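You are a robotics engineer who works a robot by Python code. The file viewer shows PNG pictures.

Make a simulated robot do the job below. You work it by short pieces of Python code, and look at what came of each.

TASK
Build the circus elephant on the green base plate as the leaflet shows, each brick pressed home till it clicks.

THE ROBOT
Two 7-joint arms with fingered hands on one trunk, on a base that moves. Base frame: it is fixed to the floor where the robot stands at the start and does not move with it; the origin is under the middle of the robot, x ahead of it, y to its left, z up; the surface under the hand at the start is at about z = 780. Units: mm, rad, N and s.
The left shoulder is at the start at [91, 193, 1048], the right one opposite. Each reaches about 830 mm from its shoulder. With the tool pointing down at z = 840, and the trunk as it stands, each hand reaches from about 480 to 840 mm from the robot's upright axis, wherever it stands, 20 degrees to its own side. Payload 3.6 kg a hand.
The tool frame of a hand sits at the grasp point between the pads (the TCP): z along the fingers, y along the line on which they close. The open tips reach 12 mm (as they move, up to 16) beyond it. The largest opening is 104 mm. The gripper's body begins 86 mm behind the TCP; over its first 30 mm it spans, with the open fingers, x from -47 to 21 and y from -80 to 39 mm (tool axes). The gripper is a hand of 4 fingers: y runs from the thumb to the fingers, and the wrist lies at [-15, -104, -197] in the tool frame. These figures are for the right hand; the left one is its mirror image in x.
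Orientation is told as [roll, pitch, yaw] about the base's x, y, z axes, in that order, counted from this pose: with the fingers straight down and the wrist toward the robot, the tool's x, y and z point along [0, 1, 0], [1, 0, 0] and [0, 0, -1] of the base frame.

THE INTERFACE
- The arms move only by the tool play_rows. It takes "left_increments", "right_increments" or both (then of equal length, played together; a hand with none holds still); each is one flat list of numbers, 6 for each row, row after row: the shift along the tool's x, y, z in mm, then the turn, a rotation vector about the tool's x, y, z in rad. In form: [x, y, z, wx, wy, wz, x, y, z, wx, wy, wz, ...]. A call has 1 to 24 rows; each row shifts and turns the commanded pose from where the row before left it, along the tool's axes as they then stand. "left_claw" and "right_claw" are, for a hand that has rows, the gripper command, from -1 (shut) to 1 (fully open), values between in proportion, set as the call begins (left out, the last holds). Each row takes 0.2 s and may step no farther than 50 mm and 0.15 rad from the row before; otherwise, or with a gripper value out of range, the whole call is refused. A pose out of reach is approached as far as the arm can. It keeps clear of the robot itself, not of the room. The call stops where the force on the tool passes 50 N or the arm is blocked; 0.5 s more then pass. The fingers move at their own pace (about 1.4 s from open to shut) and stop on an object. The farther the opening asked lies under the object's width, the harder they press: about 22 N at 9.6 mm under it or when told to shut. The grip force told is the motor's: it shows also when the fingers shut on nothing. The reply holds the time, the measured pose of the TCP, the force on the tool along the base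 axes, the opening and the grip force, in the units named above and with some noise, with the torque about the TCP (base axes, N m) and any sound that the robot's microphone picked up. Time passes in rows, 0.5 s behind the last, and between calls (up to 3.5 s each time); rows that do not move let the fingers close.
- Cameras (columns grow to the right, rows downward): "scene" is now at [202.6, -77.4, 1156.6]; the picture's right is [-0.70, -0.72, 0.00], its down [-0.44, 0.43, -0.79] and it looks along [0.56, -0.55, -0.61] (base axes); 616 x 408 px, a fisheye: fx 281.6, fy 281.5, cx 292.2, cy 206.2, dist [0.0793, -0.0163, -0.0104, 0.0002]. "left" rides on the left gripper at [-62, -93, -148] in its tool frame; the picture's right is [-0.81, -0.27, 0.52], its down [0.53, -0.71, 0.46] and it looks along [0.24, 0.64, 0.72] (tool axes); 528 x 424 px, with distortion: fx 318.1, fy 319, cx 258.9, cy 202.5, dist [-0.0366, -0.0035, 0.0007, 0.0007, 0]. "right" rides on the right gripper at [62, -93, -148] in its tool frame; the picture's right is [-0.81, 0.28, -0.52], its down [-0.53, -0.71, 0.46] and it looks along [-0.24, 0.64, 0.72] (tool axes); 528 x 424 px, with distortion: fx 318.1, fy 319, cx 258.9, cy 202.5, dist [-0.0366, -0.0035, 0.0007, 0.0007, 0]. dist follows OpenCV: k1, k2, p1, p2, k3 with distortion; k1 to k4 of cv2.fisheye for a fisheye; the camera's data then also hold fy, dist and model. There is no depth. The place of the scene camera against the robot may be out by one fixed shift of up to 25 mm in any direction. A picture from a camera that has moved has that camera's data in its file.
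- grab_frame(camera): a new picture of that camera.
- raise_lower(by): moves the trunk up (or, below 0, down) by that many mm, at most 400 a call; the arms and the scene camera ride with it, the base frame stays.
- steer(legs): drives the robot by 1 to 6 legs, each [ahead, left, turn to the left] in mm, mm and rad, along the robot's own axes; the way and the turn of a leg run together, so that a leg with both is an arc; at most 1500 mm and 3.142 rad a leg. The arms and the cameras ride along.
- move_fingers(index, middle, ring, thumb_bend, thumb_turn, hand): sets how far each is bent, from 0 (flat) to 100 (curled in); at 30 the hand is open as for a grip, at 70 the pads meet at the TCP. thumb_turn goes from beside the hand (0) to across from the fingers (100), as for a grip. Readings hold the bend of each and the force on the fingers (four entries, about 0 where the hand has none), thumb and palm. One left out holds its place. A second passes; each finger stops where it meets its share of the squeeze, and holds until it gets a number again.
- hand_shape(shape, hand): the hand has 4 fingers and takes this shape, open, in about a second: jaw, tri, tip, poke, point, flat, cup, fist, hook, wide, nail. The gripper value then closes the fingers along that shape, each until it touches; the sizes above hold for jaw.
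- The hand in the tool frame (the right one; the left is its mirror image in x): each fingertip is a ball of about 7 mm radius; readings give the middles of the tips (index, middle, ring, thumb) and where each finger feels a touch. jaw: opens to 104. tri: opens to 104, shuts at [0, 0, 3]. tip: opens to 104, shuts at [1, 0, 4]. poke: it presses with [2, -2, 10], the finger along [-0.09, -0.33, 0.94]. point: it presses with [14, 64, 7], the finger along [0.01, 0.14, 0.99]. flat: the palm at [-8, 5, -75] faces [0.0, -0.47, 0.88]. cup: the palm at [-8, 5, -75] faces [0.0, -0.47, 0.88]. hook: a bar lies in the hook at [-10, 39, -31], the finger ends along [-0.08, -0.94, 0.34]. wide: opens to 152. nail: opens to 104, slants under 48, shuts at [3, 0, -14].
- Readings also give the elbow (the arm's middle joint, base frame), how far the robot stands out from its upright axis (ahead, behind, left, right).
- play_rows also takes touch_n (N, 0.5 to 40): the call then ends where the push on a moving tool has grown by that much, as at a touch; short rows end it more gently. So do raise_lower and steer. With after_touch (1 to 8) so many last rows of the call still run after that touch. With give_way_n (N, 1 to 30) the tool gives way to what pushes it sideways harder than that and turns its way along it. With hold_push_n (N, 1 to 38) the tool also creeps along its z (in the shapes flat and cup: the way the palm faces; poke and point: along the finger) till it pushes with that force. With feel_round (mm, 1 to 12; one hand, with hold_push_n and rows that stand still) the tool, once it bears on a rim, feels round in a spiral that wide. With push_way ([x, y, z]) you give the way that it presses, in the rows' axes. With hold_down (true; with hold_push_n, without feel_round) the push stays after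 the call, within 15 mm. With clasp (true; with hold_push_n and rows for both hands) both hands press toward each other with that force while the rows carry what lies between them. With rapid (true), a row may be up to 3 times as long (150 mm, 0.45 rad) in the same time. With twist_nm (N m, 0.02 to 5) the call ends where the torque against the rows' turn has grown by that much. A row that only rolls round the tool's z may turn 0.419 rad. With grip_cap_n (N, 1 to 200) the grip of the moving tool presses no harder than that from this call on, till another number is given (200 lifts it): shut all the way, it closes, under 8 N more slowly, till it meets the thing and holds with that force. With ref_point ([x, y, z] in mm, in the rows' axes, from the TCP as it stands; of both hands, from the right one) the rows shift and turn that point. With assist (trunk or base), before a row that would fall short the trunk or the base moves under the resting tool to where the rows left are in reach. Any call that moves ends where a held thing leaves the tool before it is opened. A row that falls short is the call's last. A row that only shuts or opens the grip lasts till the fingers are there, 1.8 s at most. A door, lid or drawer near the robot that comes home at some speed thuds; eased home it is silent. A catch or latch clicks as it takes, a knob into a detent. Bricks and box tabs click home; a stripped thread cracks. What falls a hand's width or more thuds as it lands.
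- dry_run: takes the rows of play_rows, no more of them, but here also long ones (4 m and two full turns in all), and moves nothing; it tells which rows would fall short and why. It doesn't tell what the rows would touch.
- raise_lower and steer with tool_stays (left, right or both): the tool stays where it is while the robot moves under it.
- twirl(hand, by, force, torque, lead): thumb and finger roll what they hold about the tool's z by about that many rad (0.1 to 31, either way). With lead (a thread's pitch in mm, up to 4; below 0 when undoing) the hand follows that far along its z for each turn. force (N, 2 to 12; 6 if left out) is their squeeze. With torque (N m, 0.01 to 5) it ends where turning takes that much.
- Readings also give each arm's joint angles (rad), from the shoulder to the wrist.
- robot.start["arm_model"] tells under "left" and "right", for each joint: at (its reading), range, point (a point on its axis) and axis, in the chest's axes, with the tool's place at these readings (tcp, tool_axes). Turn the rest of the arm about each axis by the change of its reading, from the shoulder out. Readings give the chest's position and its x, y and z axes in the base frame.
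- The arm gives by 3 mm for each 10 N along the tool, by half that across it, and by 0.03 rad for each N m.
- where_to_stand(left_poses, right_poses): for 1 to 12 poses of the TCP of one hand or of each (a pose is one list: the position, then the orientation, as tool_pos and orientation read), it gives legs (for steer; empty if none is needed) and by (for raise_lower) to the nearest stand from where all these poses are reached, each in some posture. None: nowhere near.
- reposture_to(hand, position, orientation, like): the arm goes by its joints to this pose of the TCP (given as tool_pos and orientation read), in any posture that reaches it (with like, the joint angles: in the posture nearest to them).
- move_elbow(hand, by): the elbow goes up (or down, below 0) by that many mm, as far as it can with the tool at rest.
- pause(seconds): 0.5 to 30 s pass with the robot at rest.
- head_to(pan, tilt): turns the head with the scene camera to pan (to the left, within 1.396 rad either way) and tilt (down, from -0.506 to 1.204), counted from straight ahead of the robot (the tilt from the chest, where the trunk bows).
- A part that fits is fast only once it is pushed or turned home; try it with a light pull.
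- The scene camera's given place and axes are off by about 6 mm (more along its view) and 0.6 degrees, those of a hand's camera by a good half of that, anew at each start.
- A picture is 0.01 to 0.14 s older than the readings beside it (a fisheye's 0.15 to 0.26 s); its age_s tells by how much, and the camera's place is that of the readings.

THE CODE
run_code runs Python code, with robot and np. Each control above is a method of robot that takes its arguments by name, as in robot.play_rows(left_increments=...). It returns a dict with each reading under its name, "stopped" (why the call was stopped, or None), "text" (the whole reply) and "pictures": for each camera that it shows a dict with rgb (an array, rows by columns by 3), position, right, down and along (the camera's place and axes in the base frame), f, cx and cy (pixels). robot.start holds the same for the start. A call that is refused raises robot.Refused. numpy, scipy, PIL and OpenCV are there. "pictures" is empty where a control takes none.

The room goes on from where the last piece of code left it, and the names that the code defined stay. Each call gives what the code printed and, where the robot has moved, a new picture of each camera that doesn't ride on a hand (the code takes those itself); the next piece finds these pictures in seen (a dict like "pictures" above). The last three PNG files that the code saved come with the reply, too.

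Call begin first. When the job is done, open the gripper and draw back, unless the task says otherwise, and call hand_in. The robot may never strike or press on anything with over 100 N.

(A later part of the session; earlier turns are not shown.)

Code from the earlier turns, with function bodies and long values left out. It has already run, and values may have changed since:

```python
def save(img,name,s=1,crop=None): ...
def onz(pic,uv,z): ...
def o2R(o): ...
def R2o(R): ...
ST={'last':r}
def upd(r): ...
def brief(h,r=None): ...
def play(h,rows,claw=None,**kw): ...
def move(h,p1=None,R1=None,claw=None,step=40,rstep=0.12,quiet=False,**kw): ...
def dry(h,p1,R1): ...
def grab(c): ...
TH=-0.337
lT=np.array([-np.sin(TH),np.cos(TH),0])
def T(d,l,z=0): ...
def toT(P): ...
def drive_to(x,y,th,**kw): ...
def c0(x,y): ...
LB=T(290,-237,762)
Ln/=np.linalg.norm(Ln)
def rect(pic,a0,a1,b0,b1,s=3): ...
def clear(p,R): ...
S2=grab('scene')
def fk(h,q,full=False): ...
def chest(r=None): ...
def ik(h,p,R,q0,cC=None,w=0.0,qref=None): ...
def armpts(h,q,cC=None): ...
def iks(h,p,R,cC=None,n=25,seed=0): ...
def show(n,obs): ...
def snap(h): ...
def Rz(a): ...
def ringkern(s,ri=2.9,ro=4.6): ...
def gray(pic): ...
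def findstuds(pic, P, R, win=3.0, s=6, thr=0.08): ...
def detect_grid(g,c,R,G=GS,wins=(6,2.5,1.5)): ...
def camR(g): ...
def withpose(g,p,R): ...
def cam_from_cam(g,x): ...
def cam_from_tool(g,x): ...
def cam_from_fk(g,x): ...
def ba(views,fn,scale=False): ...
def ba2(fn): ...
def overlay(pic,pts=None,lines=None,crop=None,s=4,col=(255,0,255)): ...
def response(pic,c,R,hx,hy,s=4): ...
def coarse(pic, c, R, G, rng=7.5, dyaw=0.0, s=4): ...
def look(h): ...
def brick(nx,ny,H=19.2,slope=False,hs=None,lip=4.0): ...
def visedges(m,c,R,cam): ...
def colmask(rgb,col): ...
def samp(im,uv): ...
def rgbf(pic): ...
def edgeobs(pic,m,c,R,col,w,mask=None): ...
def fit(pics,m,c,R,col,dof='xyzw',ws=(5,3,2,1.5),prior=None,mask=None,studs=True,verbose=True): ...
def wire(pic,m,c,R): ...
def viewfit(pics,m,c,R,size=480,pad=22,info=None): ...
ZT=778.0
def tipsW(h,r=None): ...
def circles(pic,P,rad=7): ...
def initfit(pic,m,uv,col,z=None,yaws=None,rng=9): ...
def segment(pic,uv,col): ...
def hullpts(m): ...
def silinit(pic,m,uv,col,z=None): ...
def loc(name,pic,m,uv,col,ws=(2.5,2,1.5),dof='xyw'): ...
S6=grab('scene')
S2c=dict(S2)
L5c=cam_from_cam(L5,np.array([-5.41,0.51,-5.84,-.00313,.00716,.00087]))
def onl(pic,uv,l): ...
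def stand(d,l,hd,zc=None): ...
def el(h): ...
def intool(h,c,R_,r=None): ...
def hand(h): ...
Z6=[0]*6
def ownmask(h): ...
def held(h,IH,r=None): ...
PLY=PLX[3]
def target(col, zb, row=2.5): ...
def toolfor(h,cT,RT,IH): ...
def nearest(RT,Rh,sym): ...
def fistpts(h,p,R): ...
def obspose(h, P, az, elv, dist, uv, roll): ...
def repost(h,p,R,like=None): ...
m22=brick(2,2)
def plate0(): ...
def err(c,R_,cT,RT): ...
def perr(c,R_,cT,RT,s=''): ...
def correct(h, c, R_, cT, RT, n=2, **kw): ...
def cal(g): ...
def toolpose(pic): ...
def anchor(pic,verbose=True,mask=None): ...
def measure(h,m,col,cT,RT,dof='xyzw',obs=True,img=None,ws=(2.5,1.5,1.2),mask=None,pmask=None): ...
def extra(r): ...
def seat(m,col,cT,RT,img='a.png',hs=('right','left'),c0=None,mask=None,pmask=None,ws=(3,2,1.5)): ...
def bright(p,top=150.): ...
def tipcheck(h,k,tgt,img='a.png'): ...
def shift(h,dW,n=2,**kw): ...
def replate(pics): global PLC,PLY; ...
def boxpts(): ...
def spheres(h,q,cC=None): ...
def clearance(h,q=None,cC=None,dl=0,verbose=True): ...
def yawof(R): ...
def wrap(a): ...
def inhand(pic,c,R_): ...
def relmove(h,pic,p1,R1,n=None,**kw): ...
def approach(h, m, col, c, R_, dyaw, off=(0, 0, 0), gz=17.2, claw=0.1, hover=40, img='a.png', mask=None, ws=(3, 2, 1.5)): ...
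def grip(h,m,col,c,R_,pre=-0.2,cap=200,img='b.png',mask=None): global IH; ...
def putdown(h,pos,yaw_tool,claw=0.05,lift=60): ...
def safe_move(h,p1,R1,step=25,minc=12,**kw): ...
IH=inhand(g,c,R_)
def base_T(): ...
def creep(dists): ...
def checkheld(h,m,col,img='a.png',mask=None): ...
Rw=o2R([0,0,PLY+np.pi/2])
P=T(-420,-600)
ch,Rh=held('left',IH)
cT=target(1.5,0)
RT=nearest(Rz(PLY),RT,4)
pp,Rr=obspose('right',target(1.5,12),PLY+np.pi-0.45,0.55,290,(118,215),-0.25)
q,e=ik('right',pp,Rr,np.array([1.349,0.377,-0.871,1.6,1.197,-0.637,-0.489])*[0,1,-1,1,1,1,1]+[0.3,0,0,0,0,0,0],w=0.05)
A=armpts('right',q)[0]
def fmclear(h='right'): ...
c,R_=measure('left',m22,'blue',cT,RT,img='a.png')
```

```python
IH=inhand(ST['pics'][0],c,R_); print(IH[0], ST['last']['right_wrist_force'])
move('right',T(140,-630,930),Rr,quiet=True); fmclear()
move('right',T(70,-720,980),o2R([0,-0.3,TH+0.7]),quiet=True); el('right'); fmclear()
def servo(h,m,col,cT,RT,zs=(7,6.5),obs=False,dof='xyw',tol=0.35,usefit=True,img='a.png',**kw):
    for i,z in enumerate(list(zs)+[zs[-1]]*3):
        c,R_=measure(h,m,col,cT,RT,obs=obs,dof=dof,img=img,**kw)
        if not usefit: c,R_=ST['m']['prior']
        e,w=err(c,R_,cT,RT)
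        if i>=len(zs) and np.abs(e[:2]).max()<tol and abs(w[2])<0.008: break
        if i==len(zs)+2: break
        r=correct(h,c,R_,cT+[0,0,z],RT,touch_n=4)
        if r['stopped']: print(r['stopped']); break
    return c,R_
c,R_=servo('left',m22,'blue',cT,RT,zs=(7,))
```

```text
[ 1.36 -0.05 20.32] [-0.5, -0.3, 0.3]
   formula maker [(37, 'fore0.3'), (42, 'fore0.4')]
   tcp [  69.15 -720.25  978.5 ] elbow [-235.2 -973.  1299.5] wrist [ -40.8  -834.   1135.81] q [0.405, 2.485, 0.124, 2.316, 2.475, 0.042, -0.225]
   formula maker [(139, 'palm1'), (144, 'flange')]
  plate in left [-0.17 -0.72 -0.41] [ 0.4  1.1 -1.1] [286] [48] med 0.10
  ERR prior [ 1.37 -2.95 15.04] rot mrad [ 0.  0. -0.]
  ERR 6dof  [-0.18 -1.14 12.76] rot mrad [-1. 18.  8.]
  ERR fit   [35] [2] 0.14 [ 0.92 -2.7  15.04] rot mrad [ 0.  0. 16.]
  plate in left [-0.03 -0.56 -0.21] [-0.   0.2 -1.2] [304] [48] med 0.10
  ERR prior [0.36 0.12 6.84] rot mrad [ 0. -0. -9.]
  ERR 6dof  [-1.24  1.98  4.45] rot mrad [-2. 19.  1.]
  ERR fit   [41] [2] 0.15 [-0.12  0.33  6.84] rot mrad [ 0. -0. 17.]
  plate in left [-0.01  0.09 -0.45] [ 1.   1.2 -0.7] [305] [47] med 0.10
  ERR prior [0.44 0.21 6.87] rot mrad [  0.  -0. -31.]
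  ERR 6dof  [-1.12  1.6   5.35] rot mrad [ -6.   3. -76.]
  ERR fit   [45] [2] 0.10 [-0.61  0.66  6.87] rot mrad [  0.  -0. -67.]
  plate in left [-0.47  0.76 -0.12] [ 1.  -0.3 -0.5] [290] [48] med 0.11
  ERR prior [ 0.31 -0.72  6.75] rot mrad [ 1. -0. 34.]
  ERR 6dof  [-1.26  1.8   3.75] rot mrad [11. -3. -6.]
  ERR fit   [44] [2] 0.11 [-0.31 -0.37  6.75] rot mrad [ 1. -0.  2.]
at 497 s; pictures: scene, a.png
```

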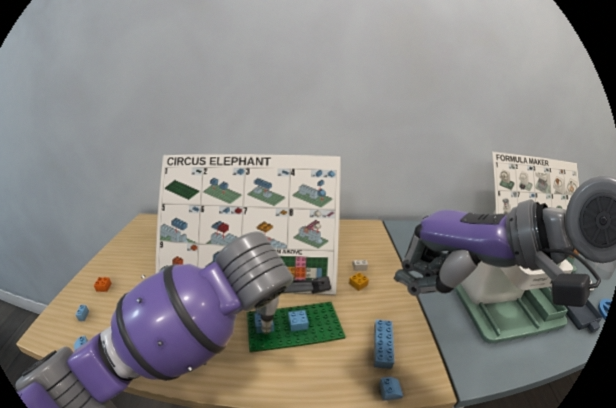

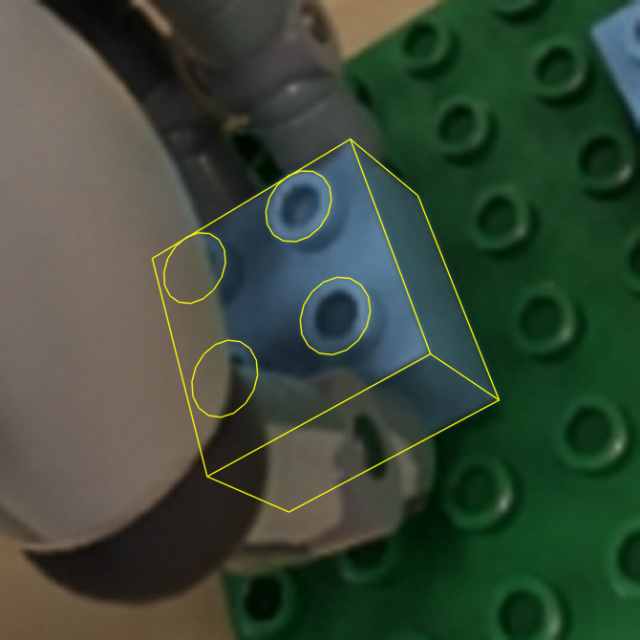

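```python
def lower(h,c,cT,extra_mm=0.5,touch=5):
    d=cT-c; shift(h,[d[0],d[1],-0.3],n=1)
    r=shift(h,[0,0,d[2]-extra_mm],n=9,touch_n=touch); brief(h); return r
lower('left',c,cT)
c,R_=measure('left',m22,'blue',cT,RT,obs=False,dof='xyw')
if err(c,R_,cT,RT)[0][2]<3.7:
    r=play('left',[Z6]*12,hold_push_n=22); brief('left'); print(extra(r),r.get('left_mean force'),r.get('left_touch')); hand('left')
    c,R_=measure('left',m22,'blue',cT,RT,obs=False,dof='xyw',img='a.png')
```

```text
left t 499.9 pos [456.4, -557.0, 807.7] o [0.001, -0.004, -0.096] F [-0.4, -0.3, 0.4] M [-0.02, 0.01, 0.0] w 23.3 g 22.5 stopped stopped in row 9 (left hand): the force on the tool changed by as much as was asked; the commanded pose now lies on the row's line, as far along as the tool got []
  plate in left [ 0.19  0.64 -0.61] [ 1.3 -0.5 -0.4] [277] [48] med 0.11
  ERR prior [ 0.86 -0.08  3.85] rot mrad [ 0. -1. 34.]
  ERR 6dof  [-0.26  2.09  1.2 ] rot mrad [14. 13. 30.]
  ERR fit   [50] [2] 0.08 [0.89 0.04 3.85] rot mrad [ 0. -1. 42.]
at 500 s; pictures: scene
```

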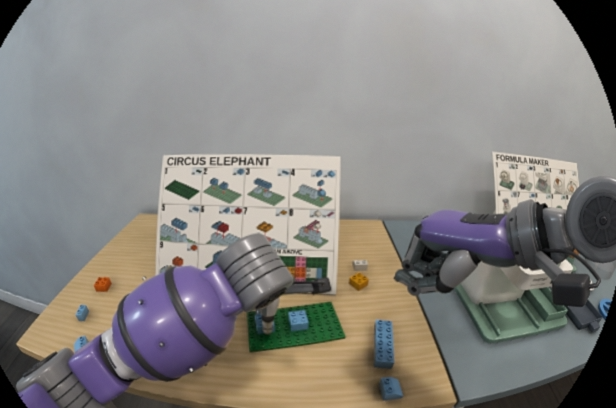

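```python
correct('left',c,R_,cT+[0,0,3.9],RT)
r=play('left',[Z6]*6,hold_push_n=6); brief('left'); print(extra(r),r.get('left_mean force'))
c,R_=measure('left',m22,'blue',cT,RT,obs=False,dof='xyw',img='a.png')
```

```text
left t 502.4 pos [457.4, -557.3, 806.2] o [-0.001, -0.004, -0.134] F [-0.2, 0.0, 6.5] M [0.01, 0.02, 0.04] w 23.4 g 21.7 stopped None []
{'stopped': None, 'stops so far': 2} [-0.61, 0.35, 4.83]
  plate in left [ 0.04  0.42 -0.24] [ 0.6  0.3 -1.8] [286] [48] med 0.11
  ERR prior [0.16 0.23 2.29] rot mrad [ 2. -2. -2.]
  ERR 6dof  [-1.04  1.64  0.81] rot mrad [  3.  26. -12.]
  ERR fit   [40] [2] 0.20 [-0.03  0.47  2.29] rot mrad [ 2. -2.  5.]
at 503 s; pictures: scene, a.png
```

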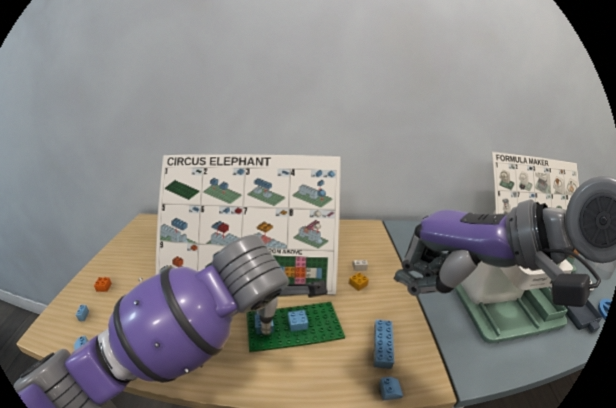

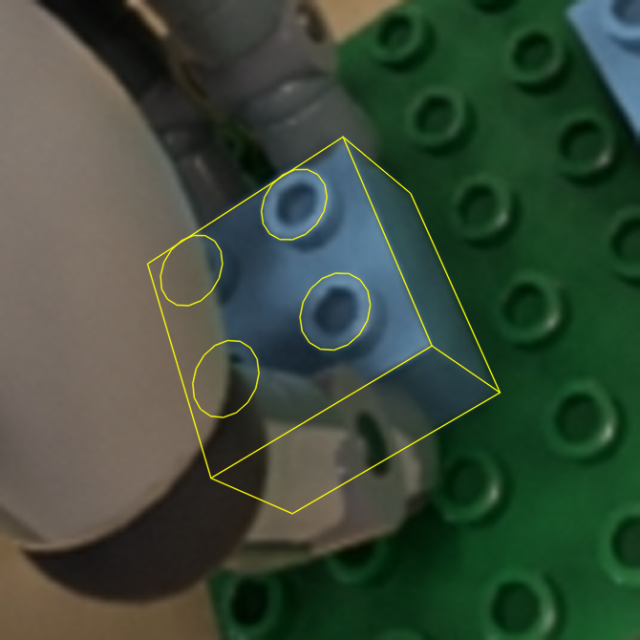

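```python
r=play('left',[[0,-0.15,0,0,0,0]]*6+[Z6]*6,hold_push_n=22); brief('left'); print(extra(r),r.get('left_mean force'),r.get('left_touch')); hand('left')
c,R_=measure('left',m22,'blue',cT,RT,obs=False,dof='xyw',img='a.png')
```

```text
left t 505.5 pos [456.1, -557.2, 802.5] o [-0.006, -0.014, -0.133] F [-0.4, 2.0, 20.5] M [-0.04, 0.08, 0.06] w 24.5 g 21.9 stopped None [('heard', 'click')]
{'stopped': None, 'heard': 'click', 'stops so far': 2} [-0.4, 1.66, 21.96] [[-8.2, 14.4, 3.0], [8.5, 15.7, 2.7], None, [-0.2, -16.6, 3.2]]
   w 24.5 g 21.9 tips [[-9.2, 18.4, 3.6], [9.4, 17.8, 2.1], [25.4, -3.6, -65.0], [0.1, -22.1, 2.9]] ff [12.0, 11.5, 0.0, 0.0, 24.2, 0.0] F [-0.4, 2.0, 20.5] None
  plate in left [ 0.19  0.78 -0.03] [ 0.6 -1.  -2.7] [287] [46] med 0.13
  ERR prior [ 0.15  0.39 -1.92] rot mrad [11. -7. -0.]
  ERR 6dof  [-0.91  1.45 -1.88] rot mrad [  5.   3. -10.]
  ERR fit   [60] [2] 0.11 [-0.74  1.52 -1.92] rot mrad [10. -7. -7.]
at 506 s; pictures: scene, a.png
```

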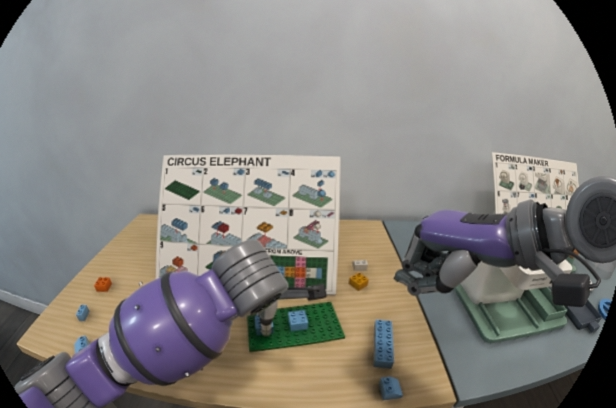

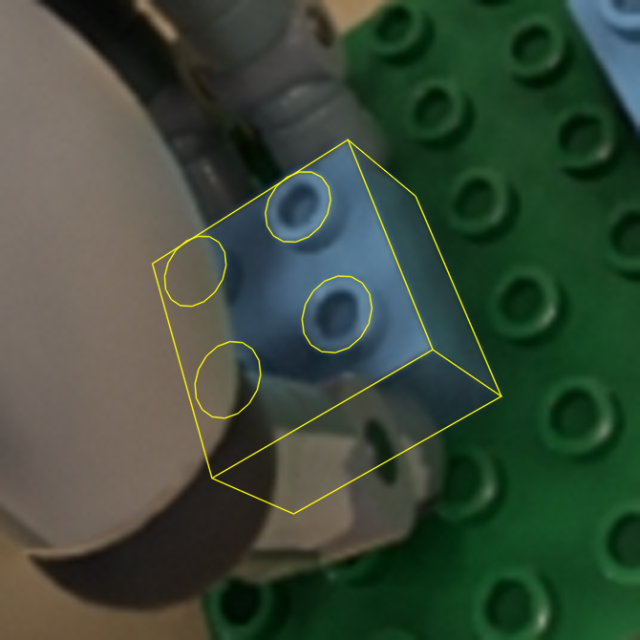

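```python
def unload(h,lim=4):
    for i in range(8):
        F=np.array(ST['last'][h+'_wrist_force'])
        if F[2]<lim: break
        d=np.r_[F[:2]*0.1,max(0.8,(F[2]-2)*0.28)]
        r=shift(h,d,n=2); print('    unload',r[h+'_wrist_force'],r.get('heard'))
def release(h,claw=-0.1,up=45):
    unload(h); r=play(h,[Z6]*4,claw=claw); hand(h); r=shift(h,[0,0,up],n=5); print(extra(r))
release('left')
c,R_=seat(m22,'blue',cT,RT,hs=('left',),mask=ownmask('left')); replate(ST['pics'])
```

```text
unload [1.6, 0.1, 13.2] None
    unload [0.0, 0.0, 8.8] None
    unload [-0.6, -0.2, 5.8] None
    unload [-0.7, 0.1, 4.7] None
    unload [1.2, 0.7, 3.1] None
   w 47.2 g 0.1 tips [[-8.9, 29.7, 4.1], [8.8, 29.6, 3.1], [24.6, -7.3, -56.4], [-0.6, -31.9, 3.5]] ff [0.0, 0.0, 0.0, 0.0, 0.1, 0.0] F [0.3, 0.7, 0.7] None
{'stopped': None, 'stops so far': 2}
  plate in left [-0.86  1.29  0.06] [ 1.9  0.2 -2.8] [282] [53] med 0.10
  ERR seat [75] [3] 0.06 [-0.54  0.79 -1.1 ] rot mrad [ 9.  2. -3.]
plate now [ 448.04 -610.42  788.72] [ 179.32 -569.14  788.72] -1.6921 moved [7.84 0.09 0.  ]
at 513 s; pictures: scene, a.png
```

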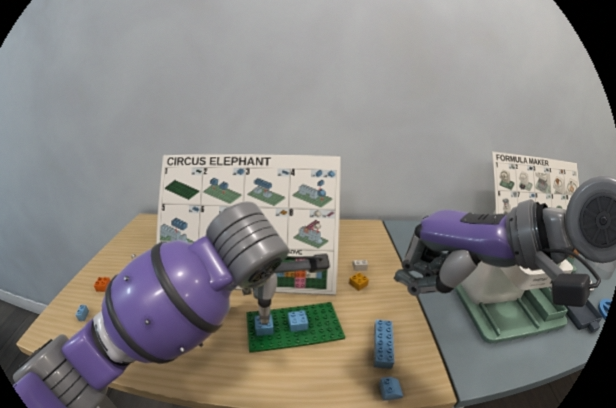

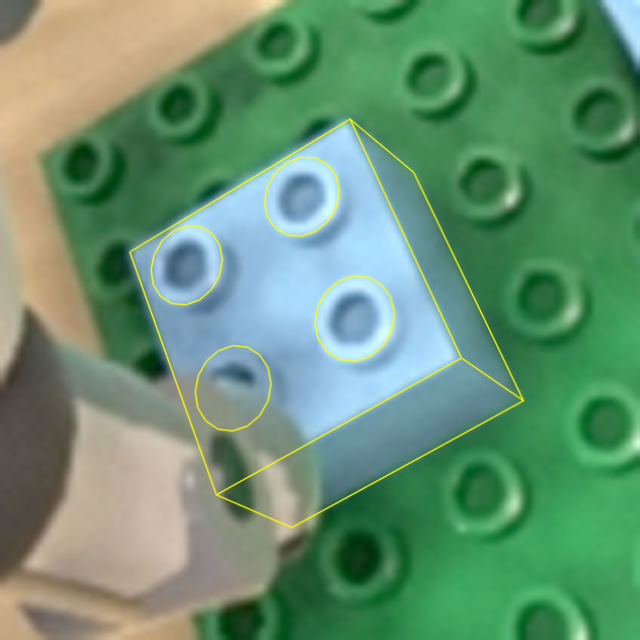

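```python
move('left',T(150,-450,900),quiet=True)
move('right',T(60,-660,1000),o2R([0,-0.3,TH+0.5]),quiet=True); el('right')
r=upd(robot.head_to(pan=-0.7,tilt=0.35)); Sy=dict(grab('scene')); Sy['position']=Sy['position']+[0,0,17]
S6c=dict(S6);S6c['position']=S6['position']+[0,0,17]; S2c['position']=S2['position']+[0,0,17]
save(np.hstack([overlay(Sy,crop=(230,150,430,350),s=4),overlay(S2c,crop=(420,120,620,320),s=4)]),'a.png')
```

```text
tcp [  67.86 -706.61  982.6 ] elbow [-235.54 -952.99 1311.  ] wrist [ -48.09 -815.4  1141.58] q [0.415, 2.56, 0.15, 2.347, 2.875, 0.098, -0.522]
at 516 s; pictures: scene, a.png
```

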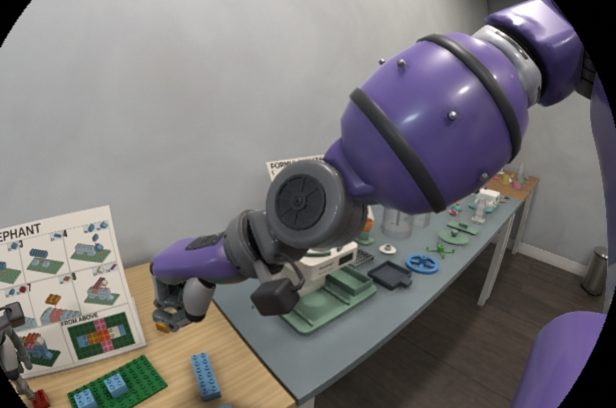

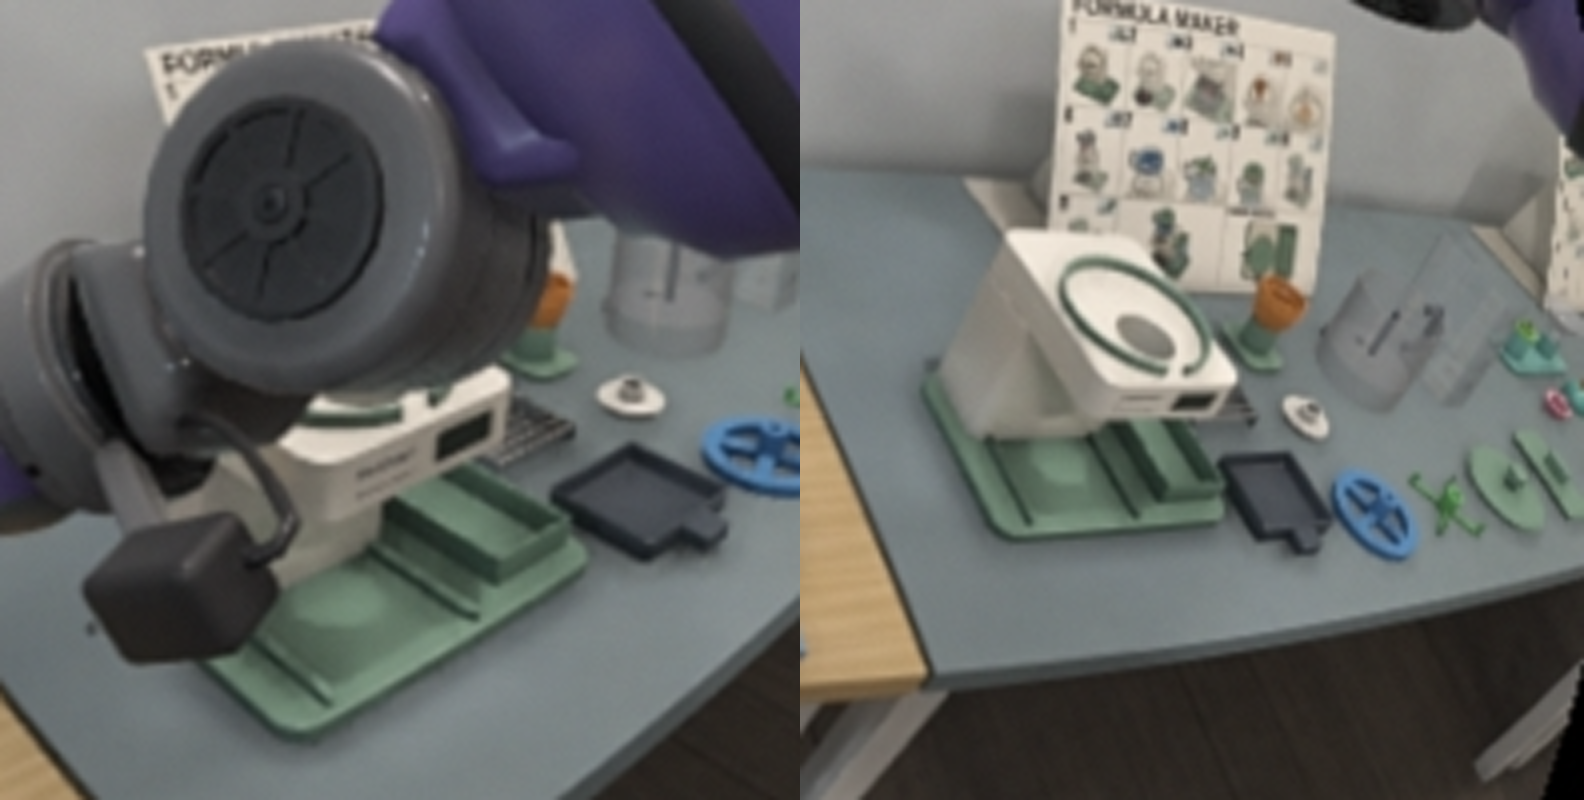

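```python
X=show('fl',[(Sy,(309.5,265.5)),(S2c,(497,217.5)),(L5c,(349.5,155))]); X2=show('fr',[(Sy,(357,244.5)),(S2c,(528.75,215.75))])
print('back-left',toT(onz(S2c,[(471.75,177.5)],X[2])[0]),toT(onz(L5c,[(296,171)],X[2])[0]),'back-right',toT(onz(S2c,[(502,179)],X[2])[0]))
def fmc(h,q,cC=None):
    lo=np.array([110,-1090,778]);hi=np.array([335,-935,965])
    return min((round(float(np.linalg.norm(c_-np.clip(c_,lo,hi))-r_)),n_) for n_,c_,r_ in spheres(h,q,cC))
def fmclear(h='right'):
    x=fmc(h,ST['last'][h+'_joint angles']); print('   formula maker',x); return x[0]
c26=np.array([350.1,-749.4,ZT]); y26=-0.515; R26=o2R([0,0,y26+np.pi/2])
for st in[(-420,-600,0.05),(-400,-560,0.35)]:
    cC=stand(st[0],st[1],TH+st[2]); print(st)
    out=sorted([(toT(armpts('right',q,cC)[0][3]),q,fmc('right',q,cC)) for q in iks('right',c26+[0,0,19],R26,cC,n=24)],key=lambda t:t[0][2])
    for o in out: print('  ',*o)
```

```text
fl [ 120.09 -958.41  942.56] [8.5, 4.8, 8.4]
fr [   70.61 -1018.74   995.03] [0.1, 0.1]
back-left [ 297.38 -969.77  942.56] [  288.58 -1082.25   942.56] back-right [  296.7  -1098.24   942.56]
(-420, -600, 0.05)
   [-118.2  -932.62  877.26] [ 1.33  0.56 -0.4   1.59  1.3  -1.64 -0.8 ] (29, 'fore0.3')
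   [-118.12 -940.64  884.02] [ 1.35  0.59 -0.45  1.59  1.33 -1.6  -0.79] (27, 'fore0.3')
   [-116.67 -969.57  916.15] [ 1.45  0.73 -0.68  1.59 -1.66  1.43  2.37] (21, 'fore0.3')
   [-113.77 -989.41  950.79] [ 1.6   0.82 -0.93  1.59  1.62 -1.28 -0.76] (17, 'fore0.3')
   [-111.26 -998.15  974.5 ] [ 1.71  0.87 -1.11  1.59 -1.43  1.18  2.37] (17, 'fore0.3')
   [ -93.45 -995.29 1091.88] [ 2.38  0.86 -2.08  1.59 -0.87  0.76  2.14] (31, 'fore0.3')
   [ -89.38 -986.58 1112.51] [-0.66  2.33  0.9   1.59  2.42 -0.7  -1.09] (36, 'fore0.3')
   [ -87.91 -982.92 1119.55] [-0.63  2.34  0.85  1.59 -0.67  0.68  2.01] (38, 'fore0.3')
   [ -87.61 -982.14 1120.97] [-0.63  2.35  0.84  1.59 -0.65  0.68  2.01] (39, 'fore0.3')
   [ -87.44 -981.69 1121.76] [-0.62  2.35  0.83  1.59 -0.65  0.68  2.  ] (39, 'fore0.3')
   [ -83.04 -968.86 1141.45] [ 2.6   0.73 -2.46  1.59 -0.46  0.63  1.87] (44, 'fore0.3')
   [ -47.06 -677.69 1158.65] [ 2.58 -0.37  2.42  1.59  1.61  1.38  0.69] (55, 'wrist')
   [ -46.94 -681.46 1162.36] [ 2.59 -0.36  2.45  1.59 -1.55 -1.36 -2.46] (55, 'wrist')
   [ -46.74 -692.6  1172.29] [ 2.63 -0.31  2.52  1.59  1.54  1.3   0.69] (55, 'wrist')
   [ -46.72 -694.72 1174.01] [ 2.64 -0.31  2.53  1.59 -1.61 -1.29 -2.45] (55, 'wrist')
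(-400, -560, 0.35)
   [-117.38 -903.91  857.48] [ 0.77  0.8   0.29  1.84  1.4  -1.74 -0.84] (36, 'fore0.3')
   [-124.25 -962.14  929.34] [ 0.66  1.12  0.11  1.84 -1.5   1.39  2.32] (24, 'fore0.3')
   [-123.45 -974.76  957.87] [ 0.64  1.22  0.04  1.84 -1.42  1.28  2.31] (23, 'fore0.3')
   [-122.22 -980.45  975.63] [ 0.64  1.29 -0.01  1.84  1.77 -1.21 -0.85] (23, 'fore0.3')
   [  27.56 -572.57 1048.95] [ 2.15 -0.2   1.76  1.84  1.93  1.97  0.47] (55, 'wrist')
   [-111.94 -988.54 1049.39] [ 1.59  1.53 -1.19  1.84 -1.13  0.94  2.19] (28, 'fore0.3')
   [-109.95 -987.79 1059.21] [ 2.5   1.53 -2.12  1.84 -1.09  0.91  2.17] (30, 'fore0.3')
   [-109.13 -987.37 1063.07] [ 2.73  1.52 -2.36  1.84 -1.07  0.9   2.16] (30, 'fore0.3')
   [-108.81 -987.19 1064.52] [-0.35  1.62  0.71  1.84  2.08 -0.89 -0.98] (30, 'fore0.3')
   [-108.57 -987.05 1065.67] [-0.3   1.63  0.66  1.84 -1.06  0.89  2.16] (31, 'fore0.3')
   [-106.8  -985.9  1073.43] [-0.09  1.65  0.43  1.84  2.11 -0.86 -1.  ] (32, 'fore0.3')
   [  28.94 -633.72 1173.12] [ 2.6   0.01  2.22  1.84 -1.6  -1.45 -2.76] (55, 'wrist')
   [  28.45 -636.92 1176.45] [2.61 0.02 2.24 1.84 1.53 1.44 0.39] (55, 'wrist')
   [ -61.61 -916.35 1197.41] [ 0.09  2.18 -0.2   1.84 -0.04  0.56  1.39] (55, 'wrist')
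   [ -44.86 -879.29 1221.88] [ 0.02  2.34 -0.29  1.84 -2.78 -0.59 -2.08] (55, 'wrist')
   [   6.36 -733.33 1234.54] [ 2.89  0.31  2.53  1.84 -1.94 -1.01 -2.66] (55, 'wrist')
   [ -30.42 -843.53 1235.7 ] [-0.04  2.47 -0.36  1.84 -2.49 -0.66 -2.31] (55, 'wrist')
   [ -28.89 -839.53 1236.76] [-0.04  2.49 -0.37  1.84 -2.46 -0.67 -2.33] (55, 'wrist')
   [ -24.   -826.44 1239.61] [-0.07  2.53 -0.4   1.84 -2.38 -0.71 -2.39] (55, 'wrist')
at 516 s; pictures: none, as the robot has not moved
```

```python
move('left',T(50,-380,960),o2R([0,0,TH-0.2]),quiet=True)
r=upd(robot.hand_shape(shape='fist',hand='left'))
P=T(-400,-560); drive_to(P[0],P[1],TH+0.35)
r=upd(robot.hand_shape(shape='tri',hand='right'))
r=upd(robot.head_to(pan=-0.45,tilt=0.45))
repost('right',T(110,-700,930),o2R([0,0,TH+1.2]),[-0.1,1.9,0.3,2.0,2.1,-0.8,-1.0]); fmclear()
move('right',c26+[0,0,75],R26,claw=0.1); el('right'); fmclear()
g=look('right'); m26=brick(6,2); c,R_,info=fit([g],m26,c26,Rz(y26),'blue',dof='xyw',ws=(5,2.5,1.5),mask=ownmask('right'))
save(overlay(g,None,wire(g,m26,c,R_),s=1.5),'a.png')
```

```text
[-96.8, -411.0, 0.01] None
right t 525.5 pos [339.2, -712.0, 930.2] o [-0.006, 0.0, 0.868] F [0.6, -0.9, -0.4] M [0.0, -0.01, 0.02] w 102.8 g 0.2 stopped None []
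   tcp [ 110.19 -701.    930.2 ] elbow [-120.63 -994.85 1055.  ] wrist [  85.4  -801.85 1127.75] q [0.553, 1.536, 0.314, 2.063, 1.887, -1.21, -0.372]
   formula maker (117, 'fore0.4')
right t 526.6 pos [349.9, -749.0, 852.1] o [0.008, 0.003, 1.045] F [0.2, 0.6, 0.1] M [0.0, 0.0, 0.0] w 58.8 g 4.3 stopped None []
   tcp [ 132.52 -732.38  852.1 ] elbow [-114.15 -990.35 1072.6 ] wrist [ 129.53 -835.33 1049.49] q [0.384, 1.632, 0.152, 1.871, 2.093, -1.028, -0.878]
   formula maker (60, 'fore0.3')
fit [ 350.55 -749.73  778.  ] rpy [0.0, 0.0, -0.519] [125] [7] med 0.10 sd [0.07 0.06 0.05]
at 527 s; pictures: scene, a.png
```

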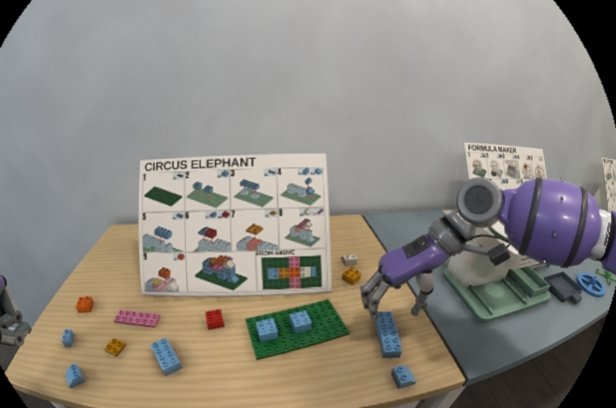

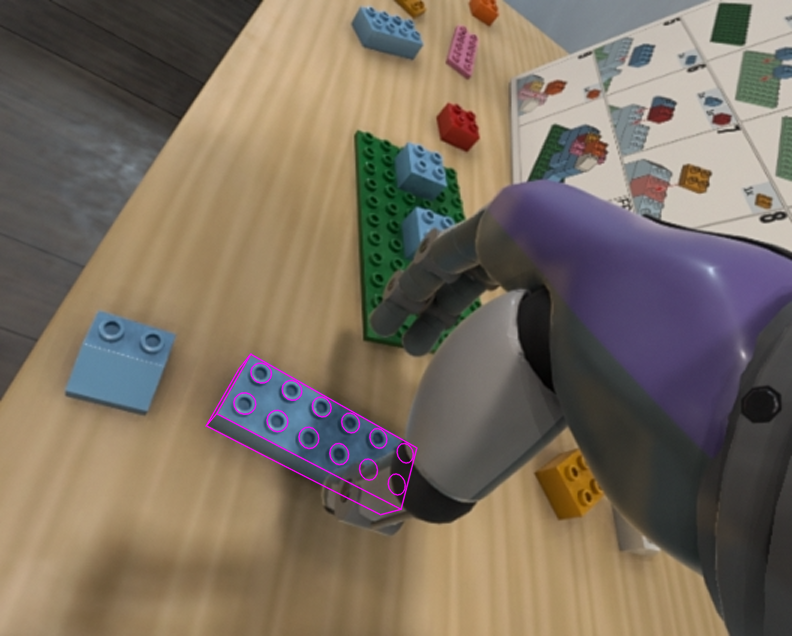

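```python
c,R_=approach('right',m26,'blue',c,R_,np.pi/2,gz=17.5,claw=-0.05); el('right'); fmclear()
c,R_=grip('right',m26,'blue',c,R_)
shift('right',[0,0,30],n=5); shift('right',[0,0,50],n=3); hand('right'); checkheld('right',m26,'blue',img='c.png')
```

```text
fit [ 351.09 -749.2   778.  ] rpy [0.0, 0.0, -0.519] [105] [7] med 0.14 sd [0.07 0.06 0.05]
fit [ 350.67 -749.84  778.  ] rpy [0.0, 0.0, -0.521] [99] [8] med 0.16 sd [0.08 0.08 0.06]
fit [ 350.63 -749.65  778.  ] rpy [0.0, 0.0, -0.521] [97] [8] med 0.16 sd [0.08 0.06 0.05]
  in tool [ 0.65 -0.93 17.47] yaw err 0.002 None [-0.1, -0.4, -0.3]
   tcp [ 135.01 -731.93  795.7 ] elbow [-104.43 -980.91 1088.1 ] wrist [ 130.74 -834.84  993.19] q [0.117, 1.717, 0.178, 1.845, 2.192, -0.806, -1.035]
   formula maker (35, 'fore0.3')
   w 29.5 g 4.9 tips [[7.8, 20.1, 4.7], [-9.2, 21.5, 3.9], [-25.2, -6.9, -56.2], [-0.2, -23.1, 3.1]] ff [1.6, 1.7, 0.0, 0.1, 3.6, 0.1] F [0.1, -0.5, -0.4] None
   w 24.2 g 22.1 tips [[9.1, 19.1, 4.1], [-9.0, 19.4, 3.5], [-25.1, -6.0, -64.0], [-0.4, -21.0, 2.0]] ff [10.2, 9.7, 0.0, 0.0, 20.0, 0.0] F [-0.3, 0.0, 0.3] None
fit [ 350.34 -749.77  778.  ] rpy [0.0, 0.0, -0.52] [81] [8] med 0.17 sd [0.08 0.07 0.06]
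  IH [ 0.86 -1.15 17.44] [-3.14  0.    3.14] [[8.6, 15.3, 4.1], [-9.0, 14.3, 3.2], None, [-0.2, -16.6, 3.3]]
   w 23.9 g 21.6 tips [[9.1, 19.1, 4.1], [-7.8, 19.3, 3.4], [-25.0, -3.5, -66.3], [-0.4, -21.0, 2.0]] ff [10.1, 9.9, 0.1, 0.0, 20.0, 0.0] F [0.1, 0.3, 0.0] None
  shift in tool [-0.49  0.78  1.03] rot mrad [ -4. -10.   2.] [122] [8] [[9.8, 14.8, 3.9], [-9.3, 15.0, 4.3], None, [0.0, -17.0, 3.4]]
at 538 s; pictures: scene, a.png, b.png, c.png
```

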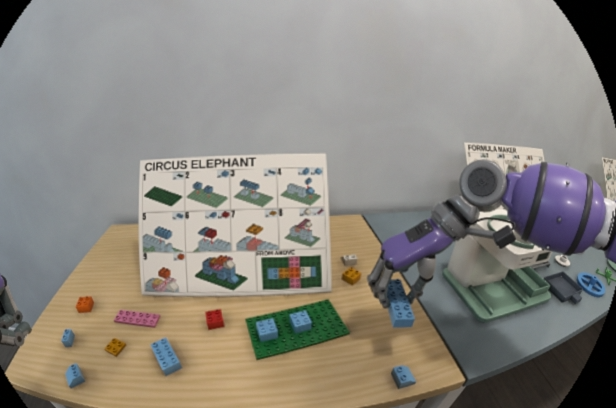

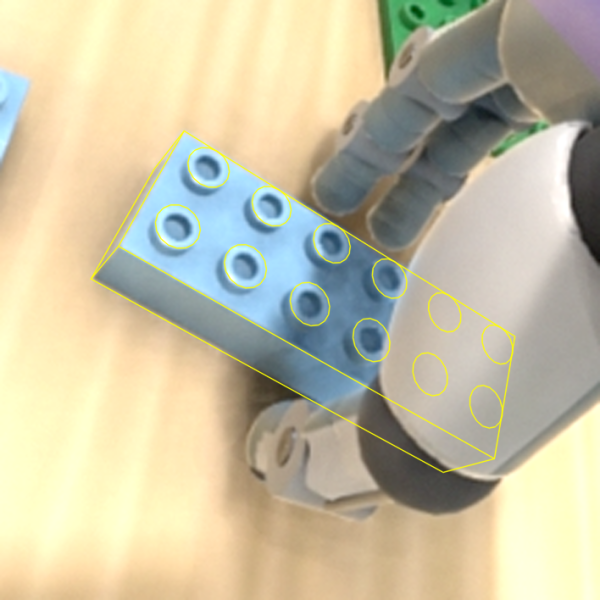

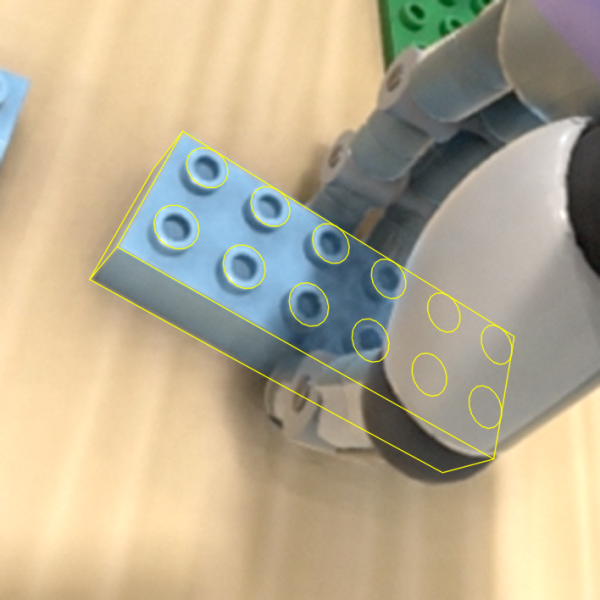

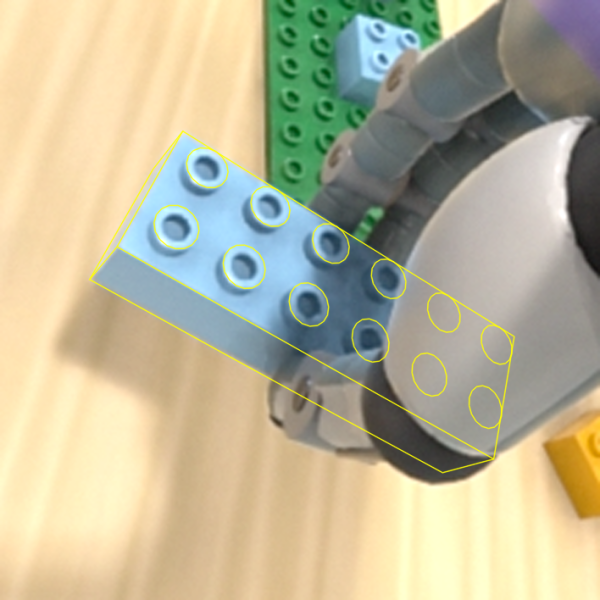

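```python
def workstand(d=-400,l=-430,hd=0.1):
    P=T(d,l); drive_to(P[0],P[1],TH+hd); upd(robot.head_to(pan=-0.2,tilt=0.5))
def observer(col,zb,az=0.3,elv=0.5,dist=290,uv=(400,215),roll=0.25,first=False):
    pp,Rl=obspose('left',target(col,zb),PLY+az,elv,dist,uv,roll)
    F=fistpts('left',pp,Rl); assert F[:,2].min()>835 and ((F-LB)@Ln).min()>50,(F[:,2].min(),((F-LB)@Ln).min())
    if first: repost('left',T(30,-250,1000),Rl,[1.5,0.9,-1.1,2.1,1.0,-0.5,-0.2])
    move('left',pp+[0,0,40]+50*lT,Rl,quiet=True); move('left',pp,Rl,quiet=True); el('left')
move('right',T(110,-680,900),o2R([0,0,TH+0.8]),quiet=True)
workstand(); el('right'); el('left')
Rw=o2R([0,0,PLY+np.pi/2])
move('right',target(3.5,100),Rw); el('right')
observer(3.5,29,first=True)
cT=target(3.5,19.2); ch,Rh=held('right',IH); RT=nearest(Rz(PLY),Rh,2)
move('right',*toolfor('right',cT+[0,0,16],RT,IH),step=20); el('right')
c,R_=measure('right',m26,'blue',cT,RT,dof='xyzuvw',img='a.png',ws=(4,2.5,1.5))
save(np.hstack([p['rgb'] for p in ST['pics']]),'b.png',1.4)
```

```text
[-54.1, -288.8, -0.233] None
   tcp [  64.47 -670.6   898.5 ] elbow [-236.09 -916.94 1030.1 ] wrist [ -16.37 -740.73 1096.08] q [0.483, 1.464, 0.311, 2.265, 1.464, -1.147, 0.237]
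   tcp [  54.88 -183.26  959.4 ] elbow [-187.35   41.17  992.8 ] wrist [ -46.84 -152.3  1156.08] q [1.663, 0.984, -0.585, 2.25, 1.19, -1.712, 0.724]
right t 544.7 pos [451.4, -586.3, 888.0] o [0.001, 0.004, -0.122] F [0.1, -1.5, -0.7] M [-0.01, 0.0, 0.0] w 23.2 g 21.4 stopped None []
   tcp [ 174.51 -545.27  888.  ] elbow [ -84.36 -789.29 1204.8 ] wrist [  76.72 -582.23 1083.77] q [-0.213, 2.386, 0.674, 2.005, 1.262, -0.737, 1.243]
left t 546.7 pos [413.5, -259.4, 998.6] o [0.133, -0.603, -1.424] F [0.0, 0.3, 0.7] M [0.01, 0.01, -0.01] w 0.0 g 0.1 stopped None []
   tcp [  30.65 -249.29  998.6 ] elbow [-302.41   84.67 1039.  ] wrist [ -72.35  -79.29 1103.69] q [1.525, 1.422, -0.71, 2.281, 2.084, -0.593, -0.571]
   tcp [ 190.14 -422.92  892.4 ] elbow [-111.08  -47.08  942.1 ] wrist [  88.49 -251.78  996.23] q [1.67, 0.604, -1.098, 1.756, 1.323, -0.548, -0.253]
right t 550.1 pos [451.4, -588.1, 833.8] o [0.001, 0.004, -0.122] F [1.0, -0.1, 0.3] M [0.01, 0.0, -0.02] w 23.3 g 22.1 stopped None []
   tcp [ 175.11 -546.97  833.8 ] elbow [ -59.96 -786.36 1179.9 ] wrist [  77.8  -583.5  1032.04] q [-0.351, 2.391, 0.661, 2.002, 1.051, -0.703, 1.396]
  plate in right [-0.79 -1.07 -0.45] [-0.1  0.1 -0.3] [234] [35] med 0.14
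  plate in left [-0.71 -1.99 -0.46] [-1.3 -3.6 -0.9] [208] [33] med 0.14
  ERR prior [-0.84 -0.26 13.79] rot mrad [0. 1. 4.]
  ERR 6dof  [-0.71 -0.14 13.55] rot mrad [-18.   3.  10.]
  ERR fit   [94, 111] [8, 12] 0.17 [-0.71 -0.14 13.55] rot mrad [-18.   3.  10.]
at 551 s; pictures: scene, a.png, b.png
```

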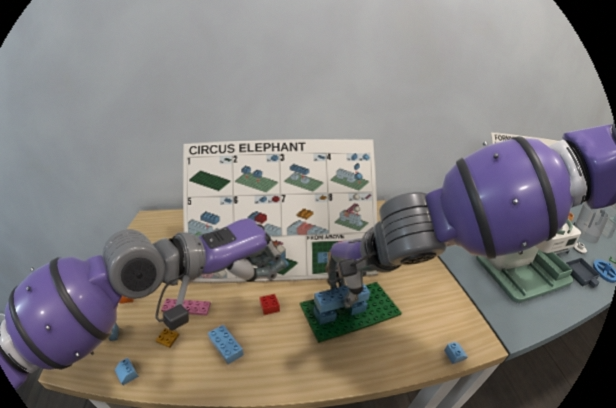

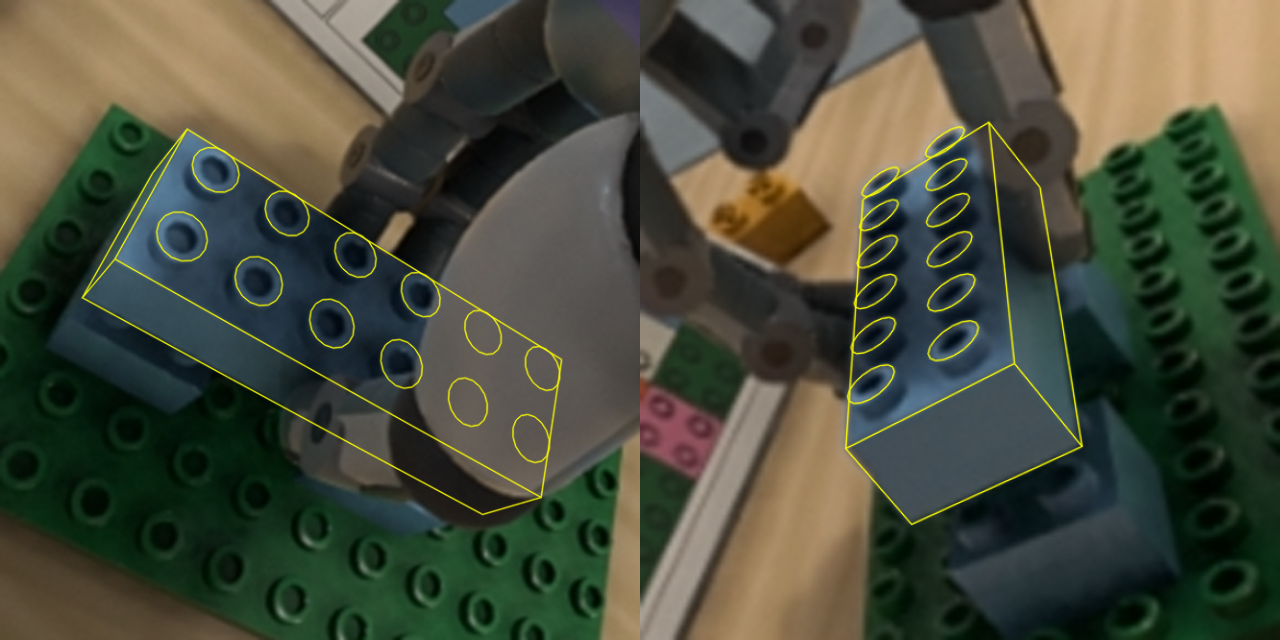

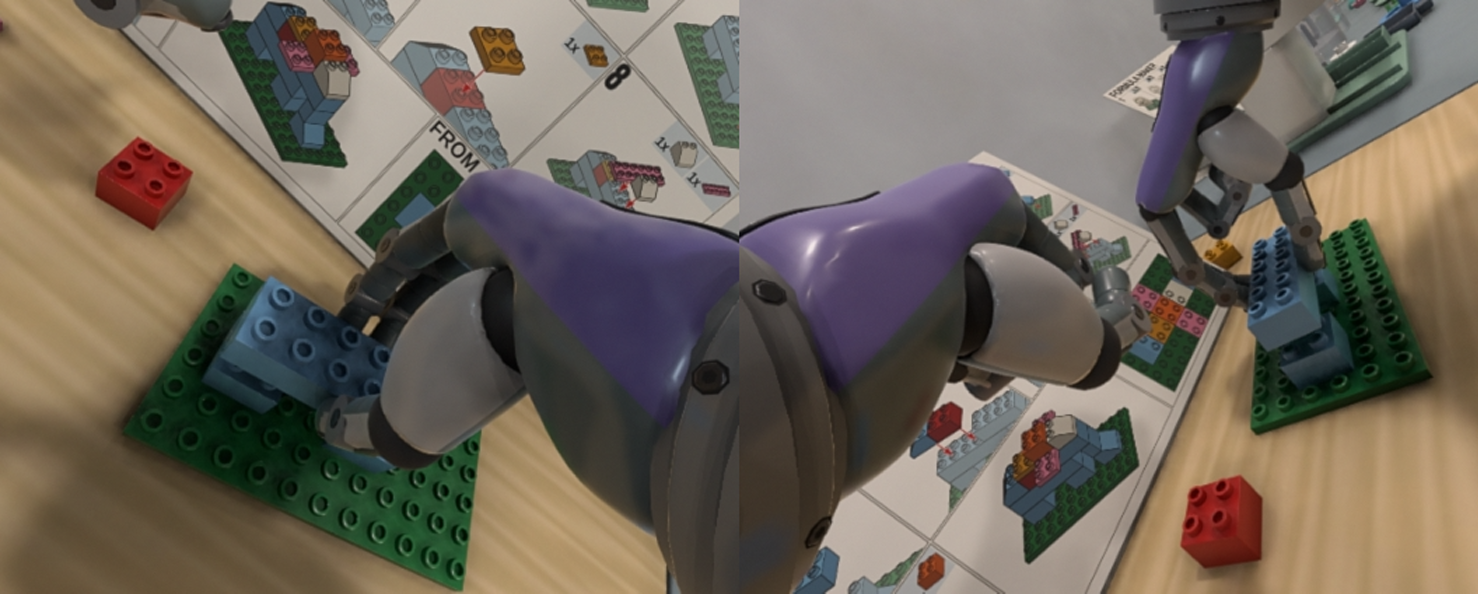

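```python
c,R_=servo('right',m26,'blue',cT,RT,zs=(7,),obs=True,dof='xyzw')
def engage(h,m,col,c,cT,RT,obs=True,dof='xyzw',push=6,**kw):
    lower(h,c,cT)
    r=play(h,[Z6]*6,hold_push_n=push); brief(h); print(extra(r),r.get(h+'_mean force'))
    return measure(h,m,col,cT,RT,obs=obs,dof=dof,img='a.png',**kw)
e,w=err(c,R_,cT,RT)
if np.abs(e[:2]).max()<0.7 and abs(w[2])<0.015: c,R_=engage('right',m26,'blue',c,cT,RT)
```

```text
plate in right [-0.72 -1.09 -0.52] [-0.8 -0.5 -0.2] [251] [35] med 0.16
  plate in left [-0.69 -1.86 -0.38] [-0.5 -3.9  0.1] [206] [34] med 0.14
  ERR prior [-0.77 -0.23 14.02] rot mrad [0. 1. 4.]
  ERR 6dof  [-0.64 -0.02 13.68] rot mrad [-16.   6.  20.]
  ERR fit   [68, 100] [8, 12] 0.16 [-0.52  0.35 13.69] rot mrad [ 0.  1. 21.]
  plate in right [-0.73 -0.72 -0.92] [-0.9 -0.9  0.2] [270] [33] med 0.14
  plate in left [-0.31 -1.55 -0.48] [-1.1 -5.   0.3] [204] [31] med 0.13
  ERR prior [ 0.55 -0.56  6.87] rot mrad [ -0.   1. -19.]
  ERR 6dof  [ 0.64 -0.35  6.45] rot mrad [-12.   8. -40.]
  ERR fit   [76, 86] [8, 12] 0.15 [ 0.82 -0.04  6.43] rot mrad [ -0.   1. -41.]
  plate in right [-0.88 -0.57 -0.82] [-0.8 -1.2 -1. ] [234] [34] med 0.15
  plate in left [-0.36 -1.45 -0.44] [-0.7 -4.1 -0.1] [196] [33] med 0.11
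  ERR prior [-0.78 -0.36  7.2 ] rot mrad [ 0.  0. 22.]
  ERR 6dof  [-0.45 -0.08  6.86] rot mrad [-11.   4. -14.]
  ERR fit   [83, 90] [8, 12] 0.14 [-0.37  0.2   6.85] rot mrad [  0.   0. -14.]
  plate in right [-0.69 -0.43 -0.5 ] [ 0.4 -5.5 -1.1] [233] [34] med 0.14
  plate in left [-0.35 -1.54 -0.43] [-1.4 -5.8  0.2] [194] [33] med 0.12
  ERR prior [-0.78 -0.23  7.01] rot mrad [-4. -1. 31.]
  ERR 6dof  [ 0.19 -0.04  6.81] rot mrad [-15.   1.  17.]
  ERR fit   [68, 109] [7, 12] 0.13 [0.24 0.19 6.78] rot mrad [-4. -1. 16.]
at 555 s; pictures: scene, a.png
```

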